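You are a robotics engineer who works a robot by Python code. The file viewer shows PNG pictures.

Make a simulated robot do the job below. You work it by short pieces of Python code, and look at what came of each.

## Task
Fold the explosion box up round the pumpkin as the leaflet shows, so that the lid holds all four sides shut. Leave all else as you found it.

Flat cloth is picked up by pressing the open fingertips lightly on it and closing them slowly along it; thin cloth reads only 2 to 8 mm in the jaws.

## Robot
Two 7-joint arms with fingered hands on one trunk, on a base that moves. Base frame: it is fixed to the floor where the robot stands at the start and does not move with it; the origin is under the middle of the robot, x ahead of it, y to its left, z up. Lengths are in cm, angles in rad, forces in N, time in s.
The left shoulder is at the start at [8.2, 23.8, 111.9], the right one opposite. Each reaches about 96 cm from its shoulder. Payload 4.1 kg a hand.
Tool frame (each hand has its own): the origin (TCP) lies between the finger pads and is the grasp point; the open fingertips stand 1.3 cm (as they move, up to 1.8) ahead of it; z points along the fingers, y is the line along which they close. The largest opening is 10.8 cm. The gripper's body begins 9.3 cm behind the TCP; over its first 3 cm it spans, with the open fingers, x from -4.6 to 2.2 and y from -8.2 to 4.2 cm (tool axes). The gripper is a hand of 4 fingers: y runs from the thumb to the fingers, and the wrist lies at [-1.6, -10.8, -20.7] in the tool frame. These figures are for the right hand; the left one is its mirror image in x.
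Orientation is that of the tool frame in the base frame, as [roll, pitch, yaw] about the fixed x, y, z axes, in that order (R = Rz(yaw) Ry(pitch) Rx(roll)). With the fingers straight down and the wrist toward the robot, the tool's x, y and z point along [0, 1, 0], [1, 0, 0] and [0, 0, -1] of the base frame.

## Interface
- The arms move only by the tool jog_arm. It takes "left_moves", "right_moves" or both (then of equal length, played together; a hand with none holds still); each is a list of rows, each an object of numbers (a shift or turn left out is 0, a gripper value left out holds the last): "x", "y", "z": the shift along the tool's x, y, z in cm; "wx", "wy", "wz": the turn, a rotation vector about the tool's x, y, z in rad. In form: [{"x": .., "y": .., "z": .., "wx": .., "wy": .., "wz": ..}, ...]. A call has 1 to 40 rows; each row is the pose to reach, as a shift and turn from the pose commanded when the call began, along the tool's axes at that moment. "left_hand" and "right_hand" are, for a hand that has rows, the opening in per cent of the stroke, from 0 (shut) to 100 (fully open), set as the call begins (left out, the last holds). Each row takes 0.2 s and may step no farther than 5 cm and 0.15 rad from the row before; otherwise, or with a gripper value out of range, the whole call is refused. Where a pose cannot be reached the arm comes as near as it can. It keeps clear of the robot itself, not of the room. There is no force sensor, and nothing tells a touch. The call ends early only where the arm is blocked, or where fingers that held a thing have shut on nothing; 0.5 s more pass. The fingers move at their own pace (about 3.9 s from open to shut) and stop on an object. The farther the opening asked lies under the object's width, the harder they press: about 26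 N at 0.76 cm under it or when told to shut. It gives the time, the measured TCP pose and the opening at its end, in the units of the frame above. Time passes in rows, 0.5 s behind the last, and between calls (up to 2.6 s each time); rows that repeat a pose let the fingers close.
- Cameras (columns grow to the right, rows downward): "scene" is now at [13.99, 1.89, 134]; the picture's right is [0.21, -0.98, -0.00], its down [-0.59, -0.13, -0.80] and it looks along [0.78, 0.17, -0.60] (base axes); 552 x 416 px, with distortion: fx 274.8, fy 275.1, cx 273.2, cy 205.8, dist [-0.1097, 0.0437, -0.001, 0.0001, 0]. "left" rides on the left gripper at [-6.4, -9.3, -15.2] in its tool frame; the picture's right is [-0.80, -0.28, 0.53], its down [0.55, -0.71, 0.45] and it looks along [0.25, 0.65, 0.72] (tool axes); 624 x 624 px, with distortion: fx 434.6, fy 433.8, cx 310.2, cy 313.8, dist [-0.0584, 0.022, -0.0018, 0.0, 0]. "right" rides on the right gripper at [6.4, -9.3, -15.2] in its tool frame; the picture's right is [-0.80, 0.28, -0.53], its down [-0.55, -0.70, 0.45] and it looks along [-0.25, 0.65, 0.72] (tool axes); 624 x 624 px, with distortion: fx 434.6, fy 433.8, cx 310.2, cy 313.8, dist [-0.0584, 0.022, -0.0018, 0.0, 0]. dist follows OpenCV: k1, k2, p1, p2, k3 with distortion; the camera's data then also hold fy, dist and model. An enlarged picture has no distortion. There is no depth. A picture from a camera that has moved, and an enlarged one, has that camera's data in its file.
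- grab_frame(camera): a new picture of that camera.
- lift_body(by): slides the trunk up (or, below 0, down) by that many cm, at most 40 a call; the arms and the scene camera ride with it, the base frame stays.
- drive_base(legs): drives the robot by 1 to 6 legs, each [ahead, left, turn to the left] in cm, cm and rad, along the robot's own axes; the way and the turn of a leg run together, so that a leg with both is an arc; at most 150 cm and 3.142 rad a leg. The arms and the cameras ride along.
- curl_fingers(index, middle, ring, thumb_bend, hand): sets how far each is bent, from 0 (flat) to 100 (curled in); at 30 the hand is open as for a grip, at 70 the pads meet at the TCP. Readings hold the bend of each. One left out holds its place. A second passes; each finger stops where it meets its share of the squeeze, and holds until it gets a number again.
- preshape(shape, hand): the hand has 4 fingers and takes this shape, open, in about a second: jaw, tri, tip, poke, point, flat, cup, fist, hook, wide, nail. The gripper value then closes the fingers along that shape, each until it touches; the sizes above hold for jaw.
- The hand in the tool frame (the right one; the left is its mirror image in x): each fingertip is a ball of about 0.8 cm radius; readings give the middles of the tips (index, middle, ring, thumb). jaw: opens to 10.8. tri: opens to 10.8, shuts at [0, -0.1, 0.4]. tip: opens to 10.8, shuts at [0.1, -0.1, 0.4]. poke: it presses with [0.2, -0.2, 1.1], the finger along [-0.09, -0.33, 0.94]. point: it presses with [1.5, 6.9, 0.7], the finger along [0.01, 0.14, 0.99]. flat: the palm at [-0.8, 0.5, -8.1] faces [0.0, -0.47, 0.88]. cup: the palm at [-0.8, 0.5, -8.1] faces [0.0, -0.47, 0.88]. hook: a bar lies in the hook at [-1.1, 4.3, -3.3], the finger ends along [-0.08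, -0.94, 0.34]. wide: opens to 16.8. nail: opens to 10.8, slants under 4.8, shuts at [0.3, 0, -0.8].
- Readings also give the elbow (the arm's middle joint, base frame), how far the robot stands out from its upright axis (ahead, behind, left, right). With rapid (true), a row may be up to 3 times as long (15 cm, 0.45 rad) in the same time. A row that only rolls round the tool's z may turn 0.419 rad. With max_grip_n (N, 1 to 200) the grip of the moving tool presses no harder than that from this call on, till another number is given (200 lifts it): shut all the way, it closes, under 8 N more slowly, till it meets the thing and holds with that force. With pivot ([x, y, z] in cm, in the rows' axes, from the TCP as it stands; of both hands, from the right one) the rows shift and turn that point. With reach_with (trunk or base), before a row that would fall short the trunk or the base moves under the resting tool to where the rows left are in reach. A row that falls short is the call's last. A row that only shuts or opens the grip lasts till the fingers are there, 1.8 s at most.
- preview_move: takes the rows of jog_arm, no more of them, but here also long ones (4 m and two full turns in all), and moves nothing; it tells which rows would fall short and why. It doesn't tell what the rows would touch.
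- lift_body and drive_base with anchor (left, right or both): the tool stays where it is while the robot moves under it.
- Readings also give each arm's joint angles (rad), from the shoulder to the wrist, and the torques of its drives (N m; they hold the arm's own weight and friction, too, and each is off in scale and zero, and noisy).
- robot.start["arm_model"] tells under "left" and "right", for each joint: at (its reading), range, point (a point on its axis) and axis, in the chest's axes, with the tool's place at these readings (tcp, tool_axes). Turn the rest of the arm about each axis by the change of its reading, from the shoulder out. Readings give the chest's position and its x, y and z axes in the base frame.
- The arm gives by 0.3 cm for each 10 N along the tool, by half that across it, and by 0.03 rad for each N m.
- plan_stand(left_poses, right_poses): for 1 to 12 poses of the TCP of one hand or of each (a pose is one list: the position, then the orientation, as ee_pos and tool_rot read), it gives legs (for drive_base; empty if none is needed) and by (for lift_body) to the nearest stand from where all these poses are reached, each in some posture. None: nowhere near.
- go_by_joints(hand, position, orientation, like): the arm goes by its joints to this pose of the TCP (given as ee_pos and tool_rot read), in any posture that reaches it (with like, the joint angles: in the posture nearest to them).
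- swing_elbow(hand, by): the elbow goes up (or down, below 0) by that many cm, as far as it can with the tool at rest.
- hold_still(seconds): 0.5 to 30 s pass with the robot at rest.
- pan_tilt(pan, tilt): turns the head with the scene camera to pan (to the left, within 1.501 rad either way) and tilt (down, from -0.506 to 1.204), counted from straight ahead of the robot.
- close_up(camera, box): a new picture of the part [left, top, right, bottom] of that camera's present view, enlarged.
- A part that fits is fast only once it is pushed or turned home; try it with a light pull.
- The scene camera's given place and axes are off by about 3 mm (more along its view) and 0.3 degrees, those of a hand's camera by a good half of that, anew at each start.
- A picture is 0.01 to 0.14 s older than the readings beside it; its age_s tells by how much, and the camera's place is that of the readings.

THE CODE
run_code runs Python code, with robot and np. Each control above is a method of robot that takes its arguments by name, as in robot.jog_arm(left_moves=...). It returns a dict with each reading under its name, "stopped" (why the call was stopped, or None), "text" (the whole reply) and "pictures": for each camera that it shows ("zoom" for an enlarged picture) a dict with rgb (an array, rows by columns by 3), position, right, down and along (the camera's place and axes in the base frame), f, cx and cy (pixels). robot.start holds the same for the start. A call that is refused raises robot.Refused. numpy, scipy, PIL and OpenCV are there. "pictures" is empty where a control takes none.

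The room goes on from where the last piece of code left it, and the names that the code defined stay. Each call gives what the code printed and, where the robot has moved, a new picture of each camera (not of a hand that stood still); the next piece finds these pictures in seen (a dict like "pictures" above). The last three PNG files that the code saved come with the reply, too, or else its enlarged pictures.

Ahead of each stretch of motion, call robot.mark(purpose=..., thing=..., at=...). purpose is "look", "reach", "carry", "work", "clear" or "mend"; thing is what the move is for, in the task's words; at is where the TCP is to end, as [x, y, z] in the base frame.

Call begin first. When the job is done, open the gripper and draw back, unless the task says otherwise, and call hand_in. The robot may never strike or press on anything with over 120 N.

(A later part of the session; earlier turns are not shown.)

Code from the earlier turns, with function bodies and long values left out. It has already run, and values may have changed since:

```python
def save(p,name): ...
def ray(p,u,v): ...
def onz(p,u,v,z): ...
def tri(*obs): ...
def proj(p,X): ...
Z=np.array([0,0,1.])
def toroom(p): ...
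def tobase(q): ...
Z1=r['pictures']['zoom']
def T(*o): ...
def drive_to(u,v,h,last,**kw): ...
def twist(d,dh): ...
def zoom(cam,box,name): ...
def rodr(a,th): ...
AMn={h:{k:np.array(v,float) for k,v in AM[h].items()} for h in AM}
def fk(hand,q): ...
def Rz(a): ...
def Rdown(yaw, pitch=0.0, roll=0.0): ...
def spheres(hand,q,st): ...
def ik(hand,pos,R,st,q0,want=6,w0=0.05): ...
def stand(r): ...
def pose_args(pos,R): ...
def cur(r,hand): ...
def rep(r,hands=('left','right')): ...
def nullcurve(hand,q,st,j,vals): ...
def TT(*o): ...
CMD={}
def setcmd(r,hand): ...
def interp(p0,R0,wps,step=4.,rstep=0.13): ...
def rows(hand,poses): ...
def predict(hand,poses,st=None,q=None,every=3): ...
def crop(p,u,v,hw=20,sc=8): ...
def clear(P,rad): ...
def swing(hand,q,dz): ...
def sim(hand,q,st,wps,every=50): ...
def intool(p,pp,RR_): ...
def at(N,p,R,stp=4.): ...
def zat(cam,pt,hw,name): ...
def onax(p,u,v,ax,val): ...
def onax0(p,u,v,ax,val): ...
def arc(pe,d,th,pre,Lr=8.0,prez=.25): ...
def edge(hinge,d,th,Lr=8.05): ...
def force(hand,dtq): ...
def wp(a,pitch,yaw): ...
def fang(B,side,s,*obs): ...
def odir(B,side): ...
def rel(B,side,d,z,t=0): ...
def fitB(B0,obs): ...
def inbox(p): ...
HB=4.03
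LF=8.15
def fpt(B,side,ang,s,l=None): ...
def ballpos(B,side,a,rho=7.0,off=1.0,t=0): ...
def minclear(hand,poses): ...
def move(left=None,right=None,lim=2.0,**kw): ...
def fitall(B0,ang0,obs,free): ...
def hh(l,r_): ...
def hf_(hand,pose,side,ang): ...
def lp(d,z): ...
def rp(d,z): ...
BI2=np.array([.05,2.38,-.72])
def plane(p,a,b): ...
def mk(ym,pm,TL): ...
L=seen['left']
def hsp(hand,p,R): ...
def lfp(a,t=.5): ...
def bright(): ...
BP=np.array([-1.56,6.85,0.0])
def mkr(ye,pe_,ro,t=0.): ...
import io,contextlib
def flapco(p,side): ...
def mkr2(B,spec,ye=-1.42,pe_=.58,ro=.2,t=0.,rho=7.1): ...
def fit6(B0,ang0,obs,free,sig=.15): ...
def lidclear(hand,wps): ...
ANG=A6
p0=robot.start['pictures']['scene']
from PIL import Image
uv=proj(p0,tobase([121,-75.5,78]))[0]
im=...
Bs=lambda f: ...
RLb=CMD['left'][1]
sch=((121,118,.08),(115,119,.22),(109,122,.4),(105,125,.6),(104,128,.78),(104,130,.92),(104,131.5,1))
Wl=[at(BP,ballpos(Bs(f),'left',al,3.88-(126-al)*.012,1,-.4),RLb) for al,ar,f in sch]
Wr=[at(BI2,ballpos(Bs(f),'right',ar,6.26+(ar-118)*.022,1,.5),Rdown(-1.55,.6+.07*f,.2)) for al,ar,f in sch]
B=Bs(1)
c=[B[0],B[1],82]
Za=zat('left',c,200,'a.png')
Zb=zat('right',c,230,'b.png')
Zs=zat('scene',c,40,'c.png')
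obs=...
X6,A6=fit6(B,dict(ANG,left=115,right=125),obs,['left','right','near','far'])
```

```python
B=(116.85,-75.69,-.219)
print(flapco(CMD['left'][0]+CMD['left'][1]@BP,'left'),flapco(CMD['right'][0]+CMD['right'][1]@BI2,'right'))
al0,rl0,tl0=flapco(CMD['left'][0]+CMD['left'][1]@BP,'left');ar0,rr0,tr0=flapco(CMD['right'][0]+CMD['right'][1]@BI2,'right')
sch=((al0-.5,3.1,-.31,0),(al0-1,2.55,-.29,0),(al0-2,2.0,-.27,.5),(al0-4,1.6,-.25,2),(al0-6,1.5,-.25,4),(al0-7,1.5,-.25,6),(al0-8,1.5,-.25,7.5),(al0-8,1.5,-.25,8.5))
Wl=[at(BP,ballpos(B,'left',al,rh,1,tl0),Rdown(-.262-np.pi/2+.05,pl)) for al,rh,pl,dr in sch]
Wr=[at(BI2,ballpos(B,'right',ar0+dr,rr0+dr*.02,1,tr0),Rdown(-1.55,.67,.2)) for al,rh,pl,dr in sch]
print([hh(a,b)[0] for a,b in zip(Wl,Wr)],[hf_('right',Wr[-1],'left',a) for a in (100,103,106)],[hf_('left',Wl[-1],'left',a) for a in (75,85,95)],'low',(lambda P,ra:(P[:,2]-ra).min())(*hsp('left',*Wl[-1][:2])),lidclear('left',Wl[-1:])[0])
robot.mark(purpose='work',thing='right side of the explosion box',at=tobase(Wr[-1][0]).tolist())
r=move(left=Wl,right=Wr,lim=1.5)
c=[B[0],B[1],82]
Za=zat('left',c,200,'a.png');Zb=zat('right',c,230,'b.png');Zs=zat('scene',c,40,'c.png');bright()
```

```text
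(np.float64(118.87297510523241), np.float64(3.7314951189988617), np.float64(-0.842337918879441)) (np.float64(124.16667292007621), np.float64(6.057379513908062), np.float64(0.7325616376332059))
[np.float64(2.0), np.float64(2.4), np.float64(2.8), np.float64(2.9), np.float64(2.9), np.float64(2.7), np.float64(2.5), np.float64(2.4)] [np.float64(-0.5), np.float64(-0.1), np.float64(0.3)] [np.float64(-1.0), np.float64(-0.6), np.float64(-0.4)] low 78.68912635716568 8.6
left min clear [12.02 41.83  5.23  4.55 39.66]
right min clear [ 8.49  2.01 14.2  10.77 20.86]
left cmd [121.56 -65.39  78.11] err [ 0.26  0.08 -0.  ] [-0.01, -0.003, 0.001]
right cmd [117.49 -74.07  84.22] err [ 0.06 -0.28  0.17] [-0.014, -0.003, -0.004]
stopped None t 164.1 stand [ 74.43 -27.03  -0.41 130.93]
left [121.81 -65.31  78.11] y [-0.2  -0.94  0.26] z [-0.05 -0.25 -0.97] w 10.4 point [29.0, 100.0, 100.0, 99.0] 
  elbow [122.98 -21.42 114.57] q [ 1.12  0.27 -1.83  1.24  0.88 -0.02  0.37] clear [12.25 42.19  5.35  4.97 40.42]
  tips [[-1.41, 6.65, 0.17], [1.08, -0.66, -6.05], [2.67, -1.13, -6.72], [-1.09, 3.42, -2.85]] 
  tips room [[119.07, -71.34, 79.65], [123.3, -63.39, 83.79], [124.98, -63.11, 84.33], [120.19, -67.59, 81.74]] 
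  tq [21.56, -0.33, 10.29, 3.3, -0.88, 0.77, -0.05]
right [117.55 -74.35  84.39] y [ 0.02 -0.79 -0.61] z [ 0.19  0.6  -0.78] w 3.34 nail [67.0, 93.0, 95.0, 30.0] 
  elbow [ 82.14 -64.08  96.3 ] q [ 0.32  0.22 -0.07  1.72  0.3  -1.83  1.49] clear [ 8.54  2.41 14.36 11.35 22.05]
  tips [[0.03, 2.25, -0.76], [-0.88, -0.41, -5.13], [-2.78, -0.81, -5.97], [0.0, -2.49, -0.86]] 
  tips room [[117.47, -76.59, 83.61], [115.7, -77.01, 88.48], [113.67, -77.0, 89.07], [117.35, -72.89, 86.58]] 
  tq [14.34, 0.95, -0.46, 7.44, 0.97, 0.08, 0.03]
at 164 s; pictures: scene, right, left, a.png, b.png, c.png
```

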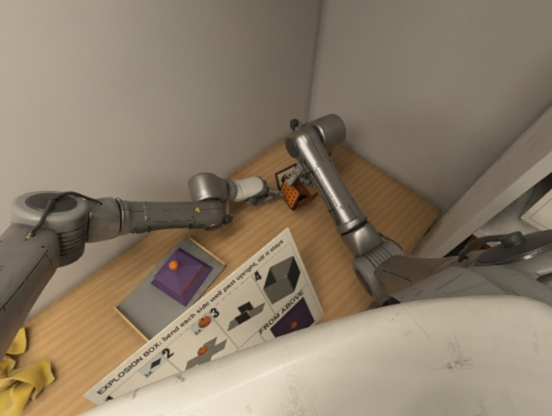

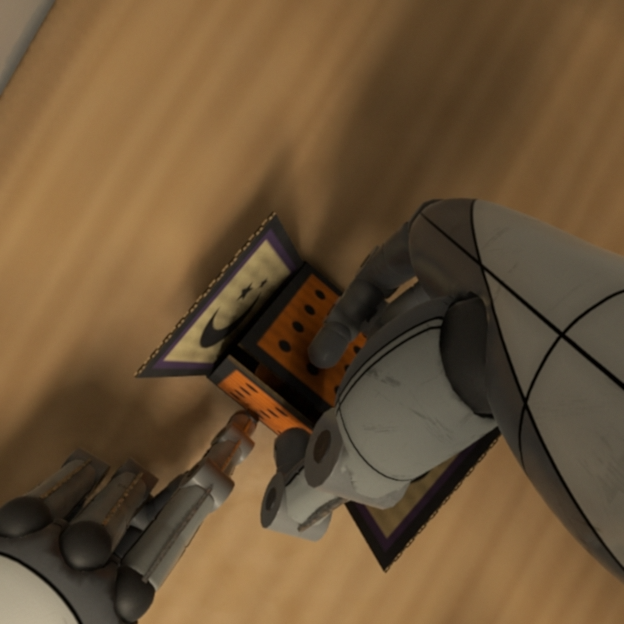

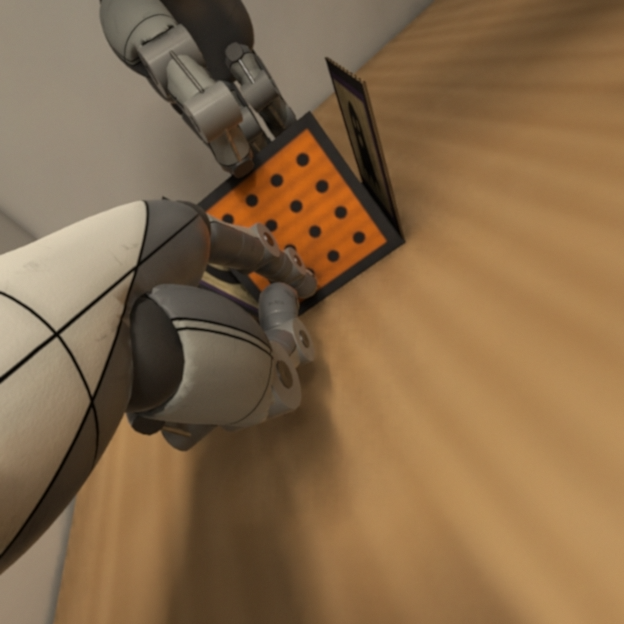

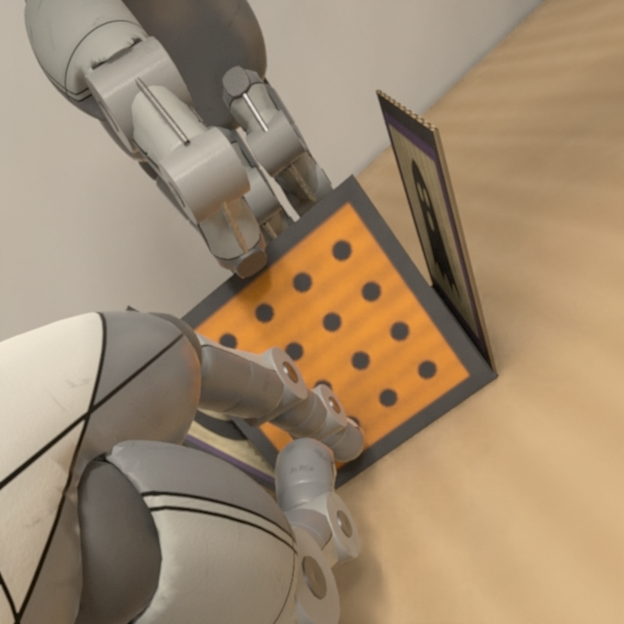

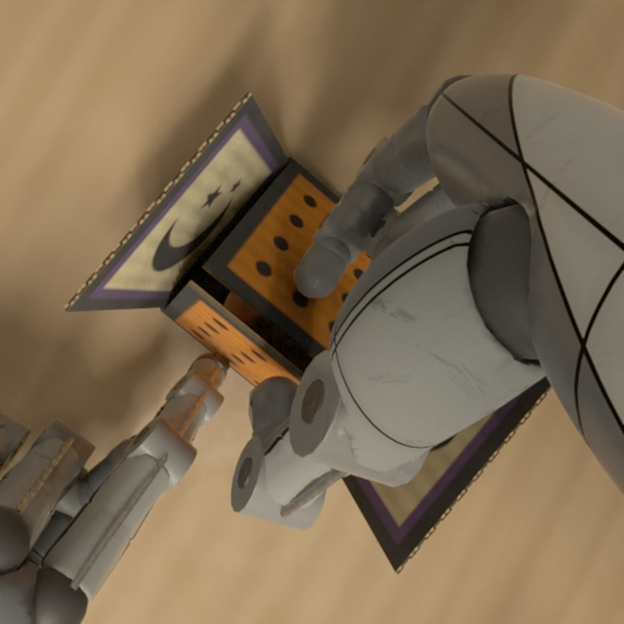

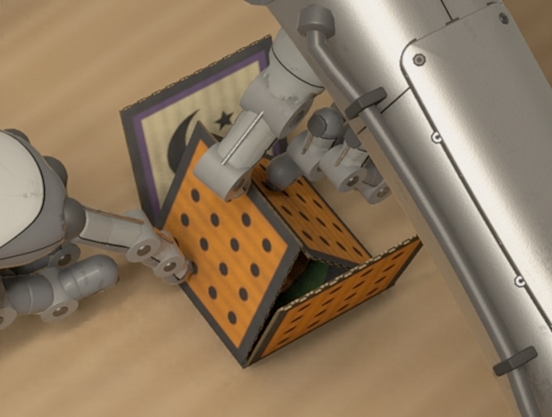

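```python
obs=[(Za,353,174,'left',1,8),(Za,497,375,'left',1,0),(Za,377,91,'near',1,8),(Za,435,130,'near',-1,8),
(Zb,250,93,'far',-1,8),(Zb,66,308,'far',1,8),(Zb,189,281,'left',-1,8),(Zb,202,266,'right',1,8),(Zb,291,157,'right',1,0),(Zb,161,309,'left',-1,0),(Zb,397,573,'near',-1,8),
(Zs,199,120,'left',-1,8),(Zs,302,245,'left',1,8),(Zs,120,111,'far',1,8),(Zs,270,36,'far',-1,8),(Zs,276,311,'near',-1,8),(Zs,243,367,'left',1,0),(Zs,424,233,'near',1,8)]
X6,A6=fit6(B,dict(ANG,left=110,right=128),obs,['left','right','near','far'])
print(force('right',np.array(r['right_joint torques'])-[16.26, 3.05, 0.12, 8.88, 0.01, 0.67, 0.19]))
```

```text
B [116.851, -75.668, -0.222] tilt deg (about far axis, about left axis) [-3.01 -0.4 ] {'left': 110.5, 'right': 126.6, 'near': 72.9, 'far': 74.2} off [-0.1  -0.08 -0.29  0.   -0.04  0.11  0.1   0.12 -0.38] res [-0.03 -0.16 -0.04  0.12  0.04 -0.    0.    0.04  0.05 -0.04 -0.05  0.04
  0.06 -0.05 -0.   -0.   -0.06  0.1   0.07 -0.07 -0.06  0.02 -0.02 -0.03
 -0.07  0.02 -0.07  0.05 -0.01  0.02 -0.07  0.08 -0.13  0.11  0.38 -0.27]
[-1.15  3.81 -3.11]
at 164 s; pictures: none, as the robot has not moved
```

```python
B=(116.85,-75.68,-.221)
pl0=CMD['left'][0].copy();RLb=CMD['left'][1];oL=odir(B,'left')
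sch=((.25,131,6.2,0),(.4,127,6.2,0),(.55,121,6.25,.1),(.75,114,6.3,.25),(1.0,106,6.35,.42),(1.3,98,6.4,.6),(1.8,91,6.45,.78),(2.6,86,6.5,.92),(3.6,85,6.5,1))
Wl=[(pl0+oL*d+Z*max(0,d-1.3)*.5,RLb) for d,a,rh,f in sch]
Wr=[at(BI2,ballpos(B,'right',a,rh,1,tr0*(1-.5*f)),Rdown(-1.55-.35*f,.67-.22*f,.2-.1*f)) for d,a,rh,f in sch]
print([hh(a,b)[0] for a,b in zip(Wl,Wr)],[hf_('right',w,'left',100) for w in Wr],[hf_('right',w,'far',74) for w in Wr],[hf_('left',w,'left',76) for w in Wl],lidclear('left',Wl[-1:])[0])
robot.mark(purpose='clear',thing='sides of the explosion box',at=tobase(Wr[-1][0]).tolist())
r=move(left=Wl,right=Wr,lim=1.5)
c=[B[0],B[1],82]
Za=zat('left',c,200,'a.png');Zb=zat('right',c,230,'b.png');Zs=zat('scene',c,40,'c.png');bright()
```

```text
[np.float64(2.8), np.float64(3.3), np.float64(4.0), np.float64(4.4), np.float64(5.0), np.float64(5.6), np.float64(6.1), np.float64(6.8), np.float64(7.5)] [np.float64(-0.5), np.float64(-0.3), np.float64(0.1), np.float64(0.6), np.float64(1.3), np.float64(1.5), np.float64(1.6), np.float64(1.7), np.float64(1.6)] [np.float64(3.1), np.float64(3.2), np.float64(3.4), np.float64(3.6), np.float64(4.0), np.float64(4.3), np.float64(4.4), np.float64(4.5), np.float64(4.6)] [np.float64(-0.7), np.float64(-0.6), np.float64(-0.4), np.float64(-0.2), np.float64(0.0), np.float64(0.3), np.float64(0.7), np.float64(1.4), np.float64(2.3)] 7.2
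left min clear [12.19 42.24  4.47  4.55 40.47]
right min clear [ 8.07  2.21 13.12 10.85 21.15]
left cmd [122.35 -61.88  79.26] err [ 0.12  0.02 -0.13] [-0.004, -0.005, -0.001]
right cmd [116.8  -78.9   84.82] err [ 0.13  0.04 -0.14] [-0.0, 0.003, -0.0]
stopped None t 166.5 stand [ 74.34 -27.18  -0.41 131.03]
left [122.46 -61.85  79.13] y [-0.21 -0.95  0.25] z [-0.05 -0.25 -0.97] w 0.02 point [28.0, 100.0, 100.0, 99.0] 
  elbow [124.61 -17.42 114.52] q [ 1.09  0.38 -1.78  1.38  0.82 -0.07  0.37] clear [12.26 44.37  4.73  6.2  43.74]
  tips [[-1.48, 6.81, -0.02], [1.08, -0.66, -6.05], [2.67, -1.13, -6.72], [-1.09, 3.42, -2.85]] 
  tips room [[119.62, -67.98, 80.84], [123.94, -59.97, 84.83], [125.62, -59.7, 85.37], [120.83, -64.16, 82.74]] 
  tq [22.06, 2.87, 10.73, 3.24, -0.88, 0.66, -0.03]
right [116.93 -78.86  84.68] y [-0.29 -0.85 -0.43] z [ 0.23  0.38 -0.9 ] w 3.21 nail [65.0, 93.0, 95.0, 30.0] 
  elbow [ 83.77 -64.5   96.7 ] q [ 0.36  0.21 -0.11  1.65  0.06 -1.91  1.71] clear [ 8.09  2.99 13.3  12.14 21.21]
  tips [[0.11, 2.37, -0.71], [-0.88, -0.41, -5.13], [-2.78, -0.81, -5.97], [0.0, -2.49, -0.86]] 
  tips room [[116.17, -81.18, 84.3], [115.04, -80.12, 89.38], [113.2, -79.41, 90.14], [117.46, -77.06, 86.53]] 
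  tq [16.61, 4.26, 1.47, 10.28, -1.17, 0.31, 0.08]
at 167 s; pictures: scene, right, left, a.png, b.png, c.png
```

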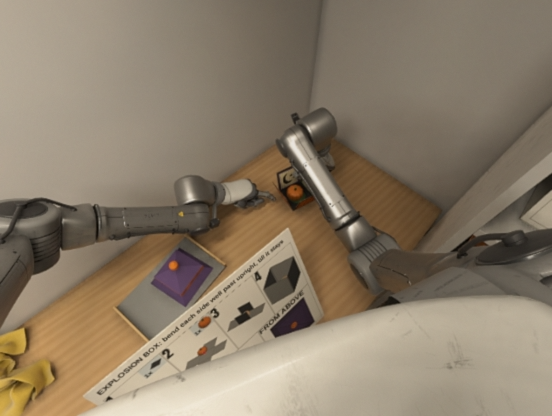

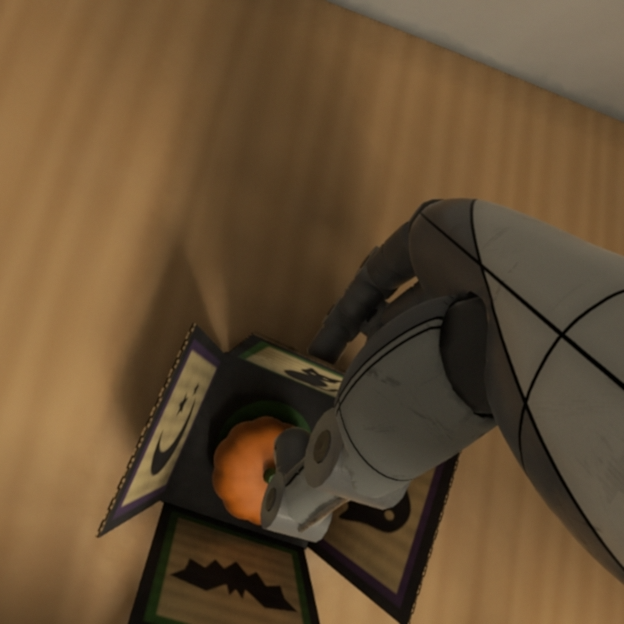

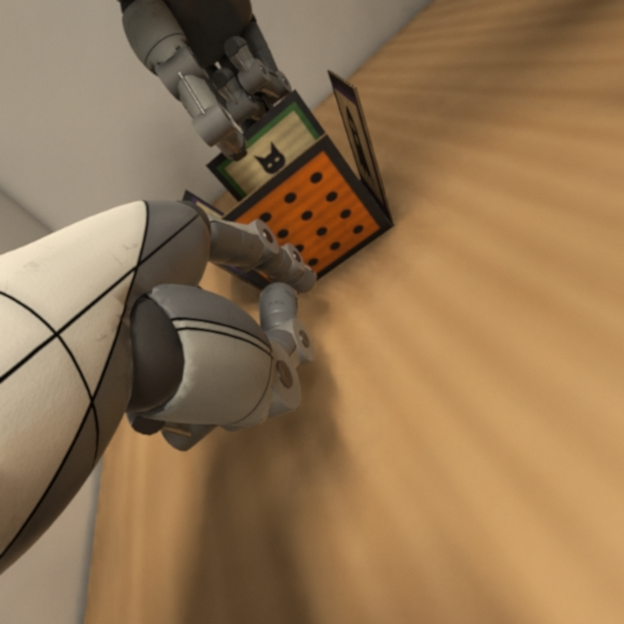

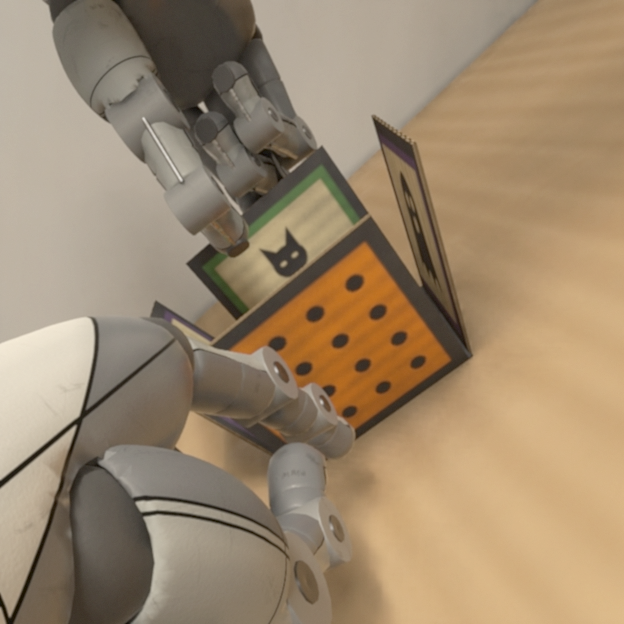

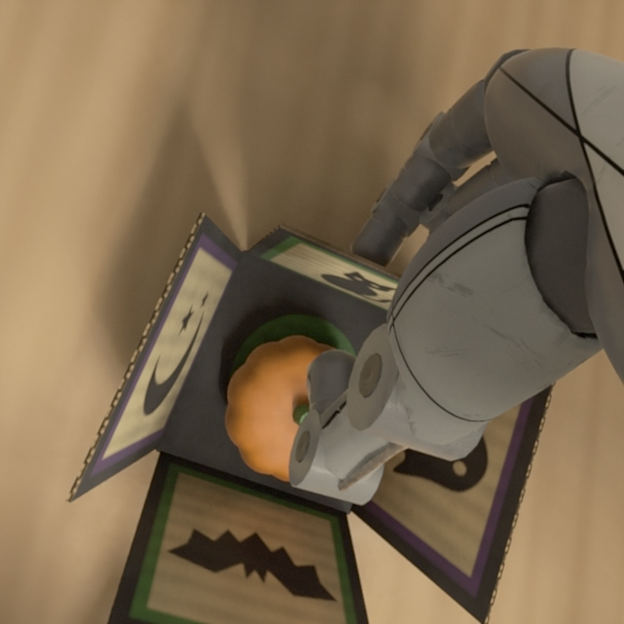

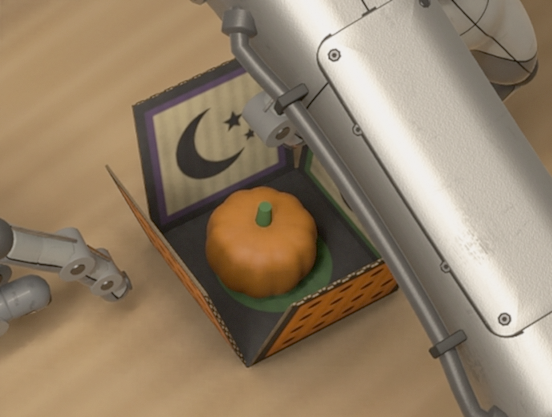

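```python
obs=[(Za,369,216,'left',1,8),(Za,472,355,'left',1,0),(Za,372,115,'near',1,8),(Za,414,144,'near',-1,8),(Za,322,146,'right',-1,8),(Za,187,264,'right',1,8),(Za,155,301,'far',-1,8),
(Zb,203,213,'far',-1,8),(Zb,70,500,'far',1,8),(Zb,280,226,'right',1,8),(Zb,484,624,'near',-1,8),
(Zs,107,166,'left',-1,8),(Zs,132,106,'far',1,8),(Zs,293,308,'near',-1,8),(Zs,248,366,'left',1,0)]
X6,A6=fit6(B,dict(ANG,left=76,right=85),obs,['left','right','near','far'])
B1,A1=fitall(B,A6,obs,['left','right','near','far'])
print('stem',T((Zb,301,414),(Zs,265,205)))
```

```text
B [116.726, -75.823, -0.218] tilt deg (about far axis, about left axis) [0.   0.18] {'left': 70.2, 'right': 86.0, 'near': 72.3, 'far': 73.9} off [ 0.03 -0.07 -0.33  0.03  0.   -0.15 -0.06  0.07 -0.11] res [ 0.04 -0.03 -0.03  0.12  0.01  0.01  0.01  0.01 -0.04 -0.07 -0.06 -0.05
  0.05 -0.01 -0.03  0.01 -0.01 -0.01 -0.02  0.01  0.06 -0.01 -0.03 -0.04
  0.03 -0.01 -0.03 -0.06  0.03  0.08]
B [116.742, -75.845, -0.218] {'left': 70.2, 'right': 86.1, 'near': 72.4, 'far': 73.8} off [ 0.02 -0.1  -0.33  0.02  0.02 -0.14 -0.05  0.07 -0.14] res [ 0.06 -0.03 -0.05  0.13  0.01  0.03  0.02  0.02 -0.03 -0.06 -0.06 -0.07
  0.04 -0.03 -0.04  0.02 -0.02 -0.   -0.01  0.02  0.06 -0.03 -0.02 -0.03
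  0.02 -0.01 -0.03 -0.05  0.03  0.08]
stem (array([117.32, -75.34,  82.47]), [0.04, 0.04])
at 167 s; pictures: none, as the robot has not moved
```

```python
B=tuple(B1);ANG=A1
Wr=[at(BI2,ballpos(B,'right',a,rh,1,.3),Rdown(y,p,ro)) for a,rh,y,p,ro in ((78,6.6,-1.97,.42,.08),(70,6.8,-2.04,.38,.05),(63,7.2,-2.1,.34,.03),(58,7.8,-2.15,.3,0))]
r=move(right=Wr,lim=1.5)
c=[B[0],B[1],82]
Za=zat('left',c,200,'a.png');Zb=zat('right',c,230,'b.png');Zs=zat('scene',c,40,'c.png');bright()
```

```text
right min clear [ 7.92  3.3  10.84 11.83 19.  ]
right cmd [116.41 -82.6   84.15] err [ 0.17  0.06 -0.13] [-0.001, 0.007, -0.001]
stopped None t 167.7 stand [ 74.62 -27.19  -0.41 130.95]
right [116.58 -82.54  84.02] y [-0.53 -0.8  -0.29] z [ 0.16  0.25 -0.96] w 3.21 nail [65.0, 93.0, 95.0, 30.0] 
  elbow [ 87.09 -65.34  98.74] q [ 0.45  0.22 -0.12  1.46 -0.06 -1.98  1.86] clear [ 7.95  4.59 10.7  12.35 19.  ]
  tips [[0.11, 2.37, -0.71], [-0.88, -0.41, -5.13], [-2.78, -0.81, -5.97], [0.0, -2.49, -0.86]] 
  tips room [[115.31, -84.67, 84.01], [115.26, -83.0, 89.05], [113.75, -81.84, 89.98], [117.75, -80.76, 85.57]] 
  tq [20.55, 4.38, 1.14, 9.75, -1.32, -0.08, 0.25]
at 168 s; pictures: scene, right, a.png, b.png, c.png
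```

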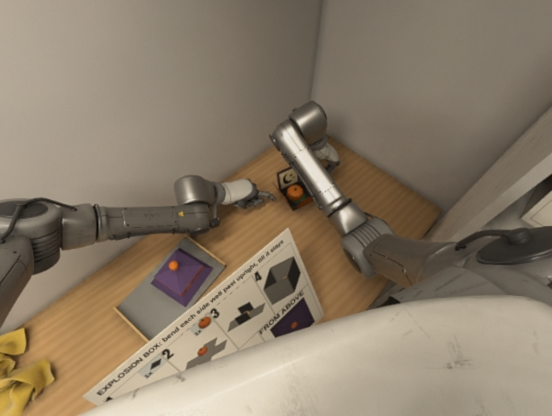

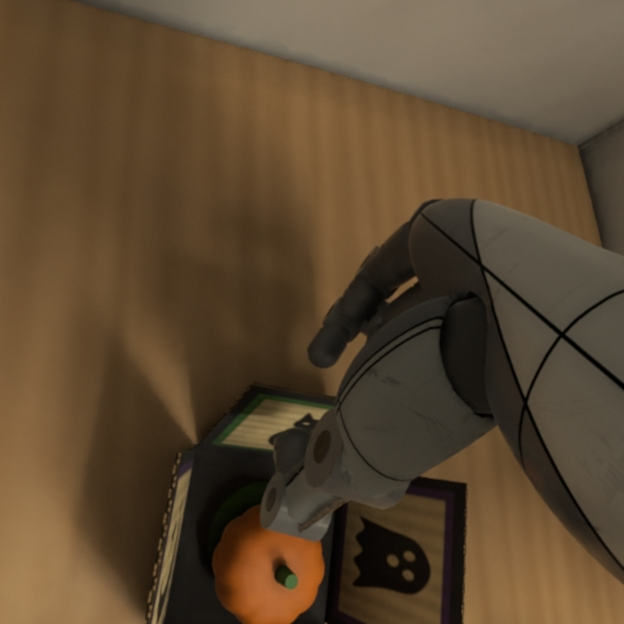

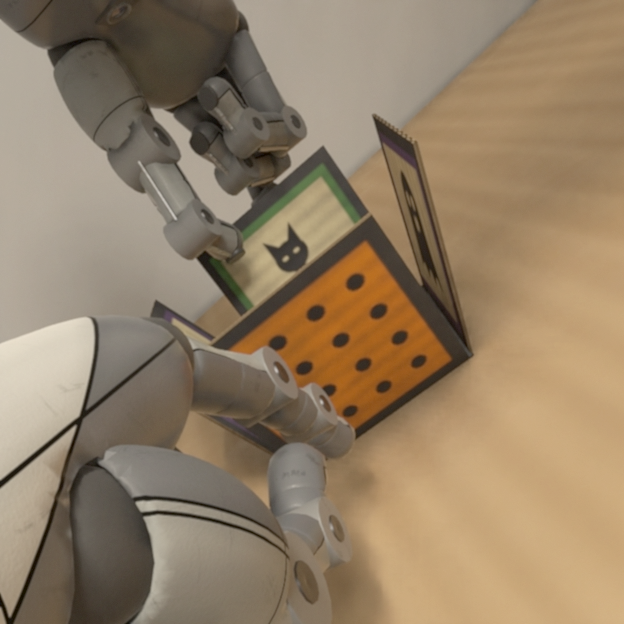

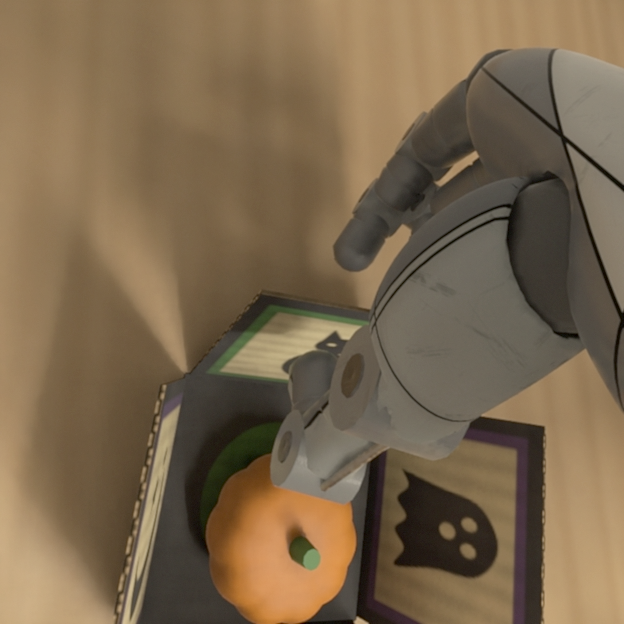

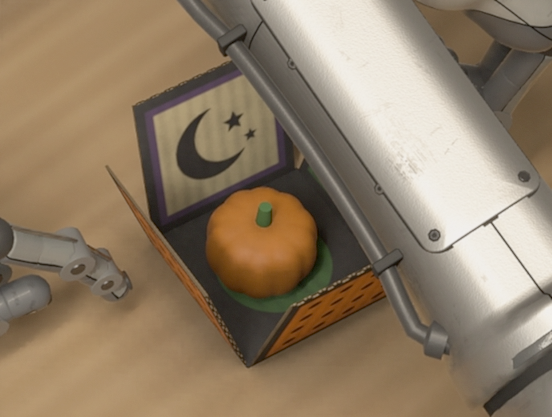

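```python
obs=[(Za,369,216,'left',1,8),(Za,472,355,'left',1,0),(Za,372,114,'near',1,8),(Za,414,143,'near',-1,8),(Za,325,146,'right',-1,8),(Za,155,301,'far',-1,8),
(Zb,163,384,'far',-1,8),(Zb,262,291,'right',1,8),(Zb,544,427,'near',1,8),
(Zs,107,166,'left',-1,8),(Zs,132,106,'far',1,8),(Zs,293,308,'near',-1,8),(Zs,248,366,'left',1,0)]
B1,A1=fitall(B,ANG,obs,['left','right','near','far'])
for s in A1: print(s,round(HB+LF*np.cos(np.radians(A1[s])),2),round(78.05+LF*np.sin(np.radians(A1[s])),2))
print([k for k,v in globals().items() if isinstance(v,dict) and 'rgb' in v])
import os;print(sorted(os.listdir('.')))
```

```text
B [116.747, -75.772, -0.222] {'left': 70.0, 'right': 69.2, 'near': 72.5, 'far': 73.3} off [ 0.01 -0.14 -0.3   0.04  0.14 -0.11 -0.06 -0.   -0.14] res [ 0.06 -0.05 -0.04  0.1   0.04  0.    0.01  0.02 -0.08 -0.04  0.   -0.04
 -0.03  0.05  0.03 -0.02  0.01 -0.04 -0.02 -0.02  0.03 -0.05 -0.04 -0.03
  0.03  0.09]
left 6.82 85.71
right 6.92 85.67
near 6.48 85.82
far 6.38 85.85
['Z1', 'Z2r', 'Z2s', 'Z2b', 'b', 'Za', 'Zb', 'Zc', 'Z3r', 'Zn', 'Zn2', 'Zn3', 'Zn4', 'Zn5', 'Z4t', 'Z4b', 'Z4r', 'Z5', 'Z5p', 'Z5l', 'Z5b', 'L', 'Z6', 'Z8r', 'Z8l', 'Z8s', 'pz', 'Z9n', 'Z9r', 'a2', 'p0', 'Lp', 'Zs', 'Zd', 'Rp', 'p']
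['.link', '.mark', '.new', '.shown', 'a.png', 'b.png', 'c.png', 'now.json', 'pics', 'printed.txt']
at 168 s; pictures: none, as the robot has not moved
```

```python
B=tuple(B1);ANG=A1
save(Z1,'a.png');save(L,'b.png')
Zs=zat('scene',[119.5,-33.2,82],60,'c.png')
print(Zs['position'],toroom(Zs['position']),[k for k in r if k not in ('text','pictures')])
print(r['head'] if 'head' in r else '')
```

```text
[ 88.45  21.33 150.75] [ 84.35 -34.12 150.75] ['stopped', 't', 'left_ee_pos', 'left_tool_rot', 'left_width', 'left_shape', 'left_bend', 'left_fingertips', 'left_joint angles', 'left_joint torques', 'left_elbow', 'right_ee_pos', 'right_tool_rot', 'right_width', 'right_shape', 'right_bend', 'right_fingertips', 'right_joint angles', 'right_joint torques', 'right_elbow', "right joints allow a turn about the tool's z of", 'trunk travel left (down, up)', 'robot x, y, heading', 'stands out', 'chest position', 'chest axes', 'head pan, tilt']
at 168 s; pictures: a.png, b.png, c.png
```

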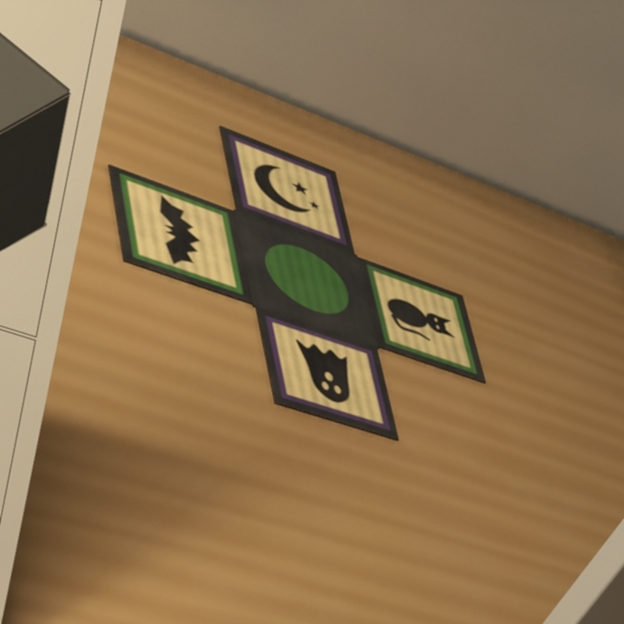

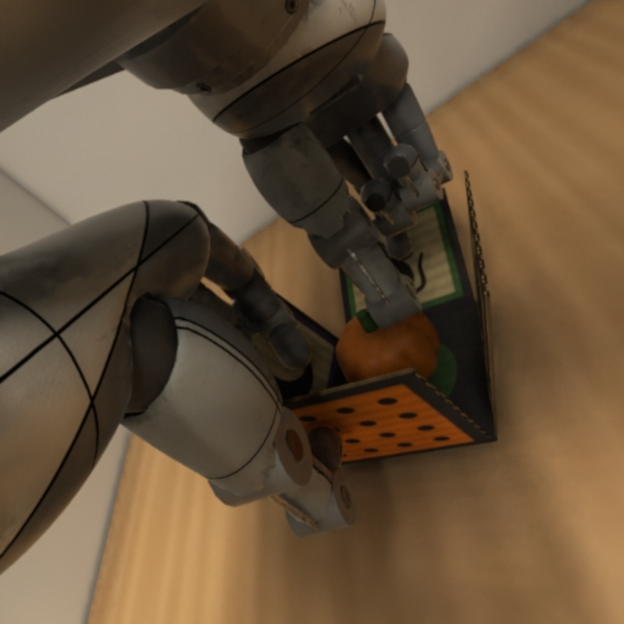

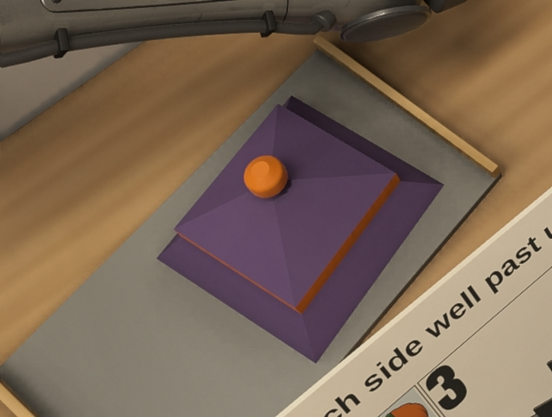

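```python
Zlid=Zs
Zq=zoom('scene',[170,225,330,345],'a.png')
im=Image.fromarray(p0['rgb']).crop((130,80,310,215)).resize((1080,810),Image.BICUBIC);im.save('b.png')
print(r['head pan, tilt'],r['trunk travel left (down, up)'],AMn['right']['range'])
```

```text
[-0.353, 0.979] [-81.7, 12.3] [[-1.15  2.97]
 [-0.4   2.57]
 [-2.57  2.57]
 [ 0.03  2.51]
 [-2.86  2.86]
 [-2.01  2.01]
 [-3.    3.  ]]
at 168 s; pictures: a.png, b.png
```

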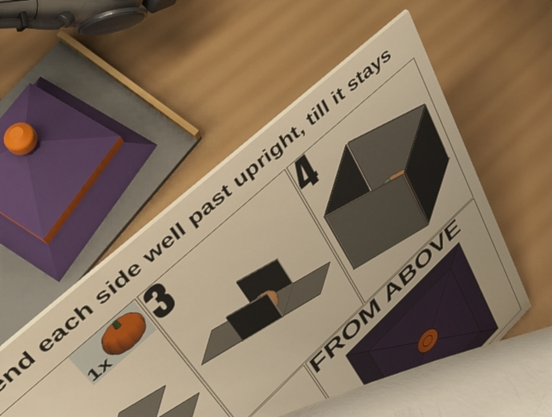

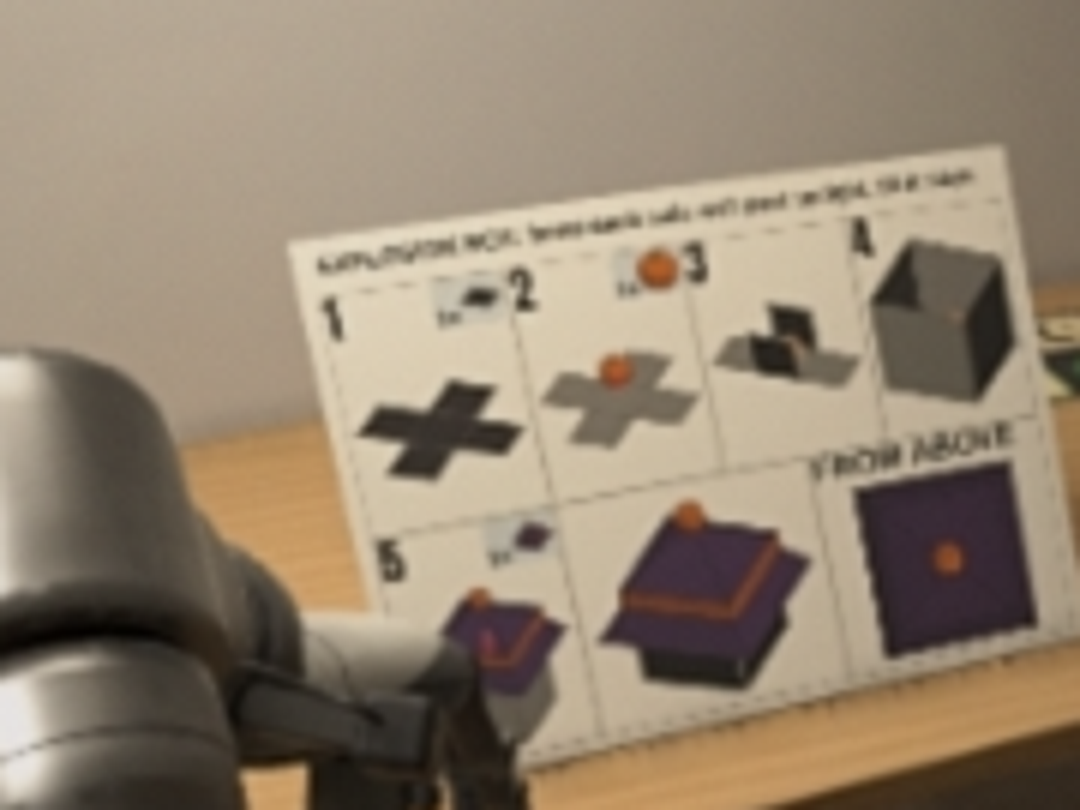

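```python
st=stand(r);camS=toroom(Zlid['position'])
def qat(hand,wps,q=None):
    with contextlib.redirect_stdout(io.StringIO()): return sim(hand,np.array(r[hand+'_joint angles']) if q is None else q,stand(r),wps)
def occl(P,rad,tg):
    m=99
    for X in tg:
        d=X-camS;t=np.clip((P-camS)@d/(d@d),0,1);m=min(m,(np.linalg.norm(P-camS-t[:,None]*d,axis=1)-rad).min())
    return round(m,1)
tg=[rel(B,s,7.5,85.7,t) for s in ('left','right') for t in (-7,7)]
for yl in (-1.5,-1.65,-1.8):
    ql=qat('left',[((116.7,-70,100),Rdown(yl)),((116,-77.5,93),Rdown(yl))]);PL,radL,t,_,el=spheres('left',ql,st);print('left at box',yl,ql,t,clear(PL,radL).min(axis=1),occl(PL,radL,tg))
    q2=qat('left',[((116.7,-75.8,90),Rdown(yl))],ql);P,rad,t,_,el=spheres('left',q2,st);print('   seated',q2,t,clear(P,rad).min(axis=1),occl(P,rad,tg))
    q2=qat('left',[((121,-55,92),Rdown(yl+.1)),((119.5,-33.2,93),Rdown(yl+.51)),((119.5,-33.2,86.5),Rdown(yl+.51))]);P,rad,t,_,el=spheres('left',q2,st);print('   at lid',q2,t,el,clear(P,rad).min(axis=1),occl(P,rad,[np.array([119.5,-33.2,86.2])]))
for p,y,pi_,ro in (((114,-94,90),-2.15,.3,0),((111,-94,92),-2.3,.3,0),((111,-94,92),-2.5,.2,0),((108,-93,90),-2.6,.1,0),((112,-95,95),-2.3,.2,.2),((112,-93,95),-2.3,0,.2),((110,-92,88),-2.6,0,.2),((112,-92,88),-2.9,0,.2)):
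    q=qat('right',[((116,-83.5,88),CMD['right'][1]),(p,Rdown(y,pi_,ro))]);P,rad,t,Rt,el=spheres('right',q,st)
    dl=(np.linalg.norm(P[:,:2]-np.array(B[:2]),axis=1)-rad).min()
    print(p,y,pi_,ro,'err',round(np.linalg.norm(t-p),2),'q',q,'el',el,'cl',clear(P,rad).min(axis=1),'occl',occl(P,rad,tg),'axis dist',round(dl,1))
```

```text
left at box -1.5 [ 1.36  0.01 -1.56  1.24  0.98 -0.71  0.66] [116.   -77.49  93.  ] [ 9.66 28.19 11.78 20.42 26.31] -2.3
   seated [ 1.3   0.04 -1.59  1.25  0.92 -0.68  0.67] [116.7  -75.8   90.01] [ 8.33 29.13 11.41 17.42 28.  ] -2.5
   at lid [ 0.6   0.97 -1.45  2.28  0.09 -1.03  1.17] [119.5  -33.2   86.51] [119.46   9.82 112.78] [ 2.99 50.29 12.04 13.92 70.95] 1.3
left at box -1.65 [ 1.45  0.02 -1.66  1.21  1.22 -0.57  0.45] [116.   -77.49  93.  ] [11.29 29.7  11.56 20.42 26.07] -2.3
   seated [ 1.4   0.04 -1.69  1.22  1.16 -0.54  0.47] [116.7  -75.8   90.01] [ 9.79 30.67 11.05 17.42 27.76] -0.8
   at lid [ 0.68  1.01 -1.52  2.27  0.14 -0.89  1.08] [119.5  -33.2   86.51] [120.9    9.91 115.28] [ 4.42 51.96 10.6  13.92 70.93] 1.6
left at box -1.8 [ 1.55 -0.01 -1.74  1.15  1.59 -0.47  0.11] [116.   -77.49  93.  ] [13.23 31.32 11.87 20.42 25.77] -0.8
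   seated [ 1.5   0.01 -1.79  1.17  1.54 -0.42  0.13] [116.7  -75.8   90.01] [11.64 32.31 11.17 17.42 27.46] 0.2
   at lid [ 0.77  1.05 -1.6   2.25  0.2  -0.75  0.98] [119.5  -33.2   86.51] [122.34   9.59 117.76] [ 5.39 53.65  9.16 13.92 70.84] 1.9
(114, -94, 90) -2.15 0.3 0 err 0.01 q [ 0.54  0.37  0.04  1.36 -0.01 -1.97  1.66] el [ 88.13 -71.91 102.48] cl [13.76  1.69 13.24 17.48  7.61] occl 2.7 axis dist 2.0
(111, -94, 92) -2.3 0.3 0 err 0.77 q [ 0.56  0.24  0.26  1.41 -0.27 -2.01  1.58] el [ 90.33 -68.43 101.6 ] cl [ 9.57  4.6  16.11 16.6   6.97] occl 0.2 axis dist 2.6
(111, -94, 92) -2.5 0.2 0 err 0.55 q [ 0.64  0.15  0.37  1.3  -0.52 -2.01  1.67] el [ 93.71 -66.04 102.64] cl [ 6.34  7.26 13.47 17.64  6.48] occl -2.4 axis dist 0.2
(108, -93, 90) -2.6 0.1 0 err 0.38 q [ 0.6   0.09  0.41  1.3  -0.67 -2.01  1.72] el [ 93.13 -63.77 101.25] cl [ 4.23  8.24 14.15 16.25  7.47] occl -5.0 axis dist -0.3
(112, -95, 95) -2.3 0.2 0.2 err 0.01 q [ 0.5   0.29  0.12  1.55 -0.26 -2.    1.76] el [ 87.78 -69.47 100.77] cl [11.38  2.75 16.64 15.77  8.96] occl 1.3 axis dist 0.5
(112, -93, 95) -2.3 0 0.2 err 0.06 q [ 0.5   0.24  0.03  1.52 -0.49 -2.01  1.74] el [ 88.49 -67.15  99.92] cl [ 8.87  4.44 14.36 14.92 12.37] occl -2.5 axis dist -4.5
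(110, -92, 88) -2.6 0 0.2 err 0.01 q [ 0.48  0.17  0.07  1.34 -0.53 -2.01  2.06] el [ 88.75 -64.8   99.04] cl [ 6.57  6.   13.19 14.04 12.01] occl -5.0 axis dist -3.8
(112, -92, 88) -2.9 0 0.2 err 0.1 q [ 0.66  0.07  0.31  1.07 -0.7  -2.01  2.25] el [ 95.5  -63.12 102.77] cl [ 3.07  9.23  7.51 14.88  9.06] occl -4.6 axis dist -4.8
at 168 s; pictures: none, as the robot has not moved
```

```python
ql=qat('left',[((116.7,-70,100),Rdown(-1.75)),((116,-77.5,93.5),Rdown(-1.75,-.07,0))]);PL,radL,tl,Rl,el=spheres('left',ql,st)
HT=np.array([[x,y,z,2.] for x in (-1,3.5) for y in (-5,0,5.8) for z in (-1,-5,-9,-13)])
PL=np.r_[PL,tl+HT[:,:3]@Rl.T,[rel(B,s,8,z,t) for s in ('right','near','far') for t in (-8,-4,0,4,8) for z in (84,88)]];radL=np.r_[radL,HT[:,3],np.ones(30)*.5]
res=[]
for u in (115,118,121):
 for v in (-93,-95.5):
  for z in (92,98):
   for y in (-1.9,-2.2):
    for pi_ in (.3,.55):
     for ro in (0,.25):
        p=np.array([u,v,z]);R_=Rdown(y,pi_,ro)
        q=qat('right',[((116.2,-83.5,88),CMD['right'][1]),(p,R_)]);P,rad,t,Rt,el=spheres('right',q,st)
        H,rh=hsp('right',t,Rt);P=np.r_[P,H];rad=np.r_[rad,rh]
        cl=clear(P,rad).min(axis=1);d=(np.linalg.norm(P[1:,None]-PL[None,1:],axis=2)-rad[1:,None]-radL[None,1:]).min()
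        res.append((min(cl[0],cl[1],cl[2],cl[4],d,occl(P,rad,tg)+3),u,v,z,y,pi_,ro,round(np.linalg.norm(t-p),2),cl,round(d,1),occl(P,rad,tg),q))
res.sort(key=lambda x:-x[0])
for x in res[:10]:print(*x)
```

```text
2.7413500762090752 115 -93 98 -2.2 0.55 0.25 0.77 [10.47  3.97 18.27 16.77  5.73] 2.7 2.2 [ 0.56  0.26  0.31  1.64 -0.01 -2.01  1.69]
2.37609818821738 115 -95.5 98 -2.2 0.55 0.25 0.01 [13.08  2.38 18.37 17.74  3.56] 3.1 4.4 [ 0.57  0.33  0.29  1.57  0.06 -2.01  1.71]
2.053191493583178 121 -95.5 98 -1.9 0.55 0.25 0.01 [14.96  2.47 11.88 17.94  2.26] 2.1 5.1 [ 0.66  0.41  0.18  1.38  0.22 -1.88  1.54]
1.9140478433790395 118 -93 98 -1.9 0.55 0.25 0.01 [14.14  1.91 14.88 17.94  4.76] 2.6 4.7 [ 0.58  0.37  0.21  1.55  0.2  -1.97  1.54]
1.8837615804026342 115 -93 98 -1.9 0.55 0 2.67 [15.33  1.88 13.44 18.54  3.08] 3.1 5.6 [ 0.64  0.41  0.19  1.44  0.21 -2.01  1.38]
1.8656035015466532 118 -95.5 98 -2.2 0.55 0.25 0.01 [13.14  3.01 15.38 17.94  3.56] 1.9 3.5 [ 0.62  0.34  0.25  1.49  0.07 -1.97  1.75]
1.708062819871035 118 -93 98 -1.9 0.55 0 1.48 [14.73  2.93 10.65 18.22  3.51] 1.7 4.3 [ 0.7   0.4   0.16  1.34  0.2  -2.01  1.4 ]
1.5508901240960995 118 -93 98 -2.2 0.55 0.25 0.01 [11.08  4.07 15.38 17.93  6.06] 1.6 1.8 [ 0.6   0.28  0.25  1.56  0.02 -2.    1.76]
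1.5415390307656356 121 -93 98 -1.9 0.55 0.25 0.01 [13.75  2.91 11.88 17.94  4.76] 1.5 3.6 [ 0.64  0.37  0.17  1.46  0.2  -1.92  1.56]
1.5406441445305035 121 -95.5 98 -1.9 0.55 0 0.01 [15.74  3.25  7.95 17.99  1.54] 2.1 4.8 [ 0.8   0.44  0.12  1.13  0.24 -1.96  1.39]
at 168 s; pictures: none, as the robot has not moved
```

```python
from scipy.optimize import minimize
q0=np.array(r['right_joint angles'])
def evalq(q):
    P,rad,t,Rt,el=spheres('right',q,st);H,rh=hsp('right',t,Rt);Hb=t+HT[:,:3]*[-1,1,1]@Rt.T;k=HT[:,2]<-6
    P=np.r_[P,H,Hb[k]];rad=np.r_[rad,rh,HT[k,3]]
    cl=clear(P,rad).min(axis=1);D=np.linalg.norm(P[1:,None]-PL[None,1:],axis=2)-rad[1:,None]-radL[None,1:]
    return np.r_[cl,D.min(),occl(P,rad,tg)+3],t,Rt,el,np.unravel_index(D.argmin(),D.shape)
print(evalq(res[0][-1]))
rg=AMn['right']['range']
for want in (4,5,6.5):
  for seed in range(2):
    rs=np.random.RandomState(seed)
    s=minimize(lambda q:((q-q0)**2*[2,2,1,1,.4,.4,.2]).sum()+(np.maximum(want-evalq(q)[0],0)**2).sum()*.3,res[0][-1]+rs.randn(7)*.25*seed,bounds=[(a+.08,b-.08) for a,b in rg],options=dict(maxiter=60))
    e,t,Rt,el,ij=evalq(s.x);print(want,round(s.fun,2),'q',s.x,'e',e,'t',t,'y',Rt[:,1],'z',Rt[:,2],'el',el)
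```

```text
(array([10.47,  3.97, 18.27, 16.77,  2.1 ,  2.74,  5.2 ]), array([115.59, -93.43,  98.24]), array([[ 0.7 , -0.49,  0.52],
       [-0.67, -0.7 ,  0.25],
       [ 0.24, -0.52, -0.82]]), array([ 89.88, -69.2 , 101.77]), (np.int64(11), np.int64(32)))
4 0.43 q [ 0.67  0.27  0.24  1.67  0.06 -1.91  1.74] e [10.43  5.22 12.98 19.45  3.62  4.09  3.5 ] t [123.84 -91.71 106.51] y [-0.3  -0.79 -0.53] z [ 0.65  0.23 -0.72] el [ 93.21 -69.92 104.45]
4 0.19 q [ 0.65  0.33  0.1   1.63  0.01 -1.91  1.88] e [12.45  4.   12.32 19.73  3.98  3.92  4.8 ] t [123.61 -92.97 105.32] y [-0.43 -0.79 -0.43] z [ 0.61  0.1  -0.79] el [ 92.02 -71.61 104.73]
5 0.46 q [ 0.68  0.31  0.17  1.72  0.14 -1.92  1.78] e [11.84  4.58 11.78 20.32  4.9   4.68  4.6 ] t [125.4  -90.02 109.42] y [-0.23 -0.82 -0.52] z [ 0.67  0.25 -0.7 ] el [ 93.15 -71.25 105.32]
5 0.45 q [ 0.73  0.35  0.11  1.56  0.24 -1.93  2.06] e [12.65  4.46  8.34 22.2   5.23  4.62  4.8 ] t [128.08 -90.55 107.21] y [-0.39 -0.66 -0.64] z [ 0.69  0.24 -0.68] el [ 94.28 -72.46 107.2 ]
6.5 2.03 q [ 0.85  0.36  0.19  1.78  0.32 -1.93  1.86] e [13.2   5.33  8.26 25.68  6.48  5.81  4.8 ] t [129.88 -87.41 122.68] y [-0.02 -0.82 -0.57] z [ 0.79  0.34 -0.51] el [ 97.06 -73.21 110.68]
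6.5 2.32 q [ 0.83  0.38  0.09  1.56  0.3  -1.93  2.14] e [13.7   4.83  5.62 25.44  5.9   5.59  5.4 ] t [131.16 -89.98 113.85] y [-0.34 -0.67 -0.67] z [ 0.75  0.23 -0.61] el [ 96.39 -73.73 110.44]
at 168 s; pictures: none, as the robot has not moved
```

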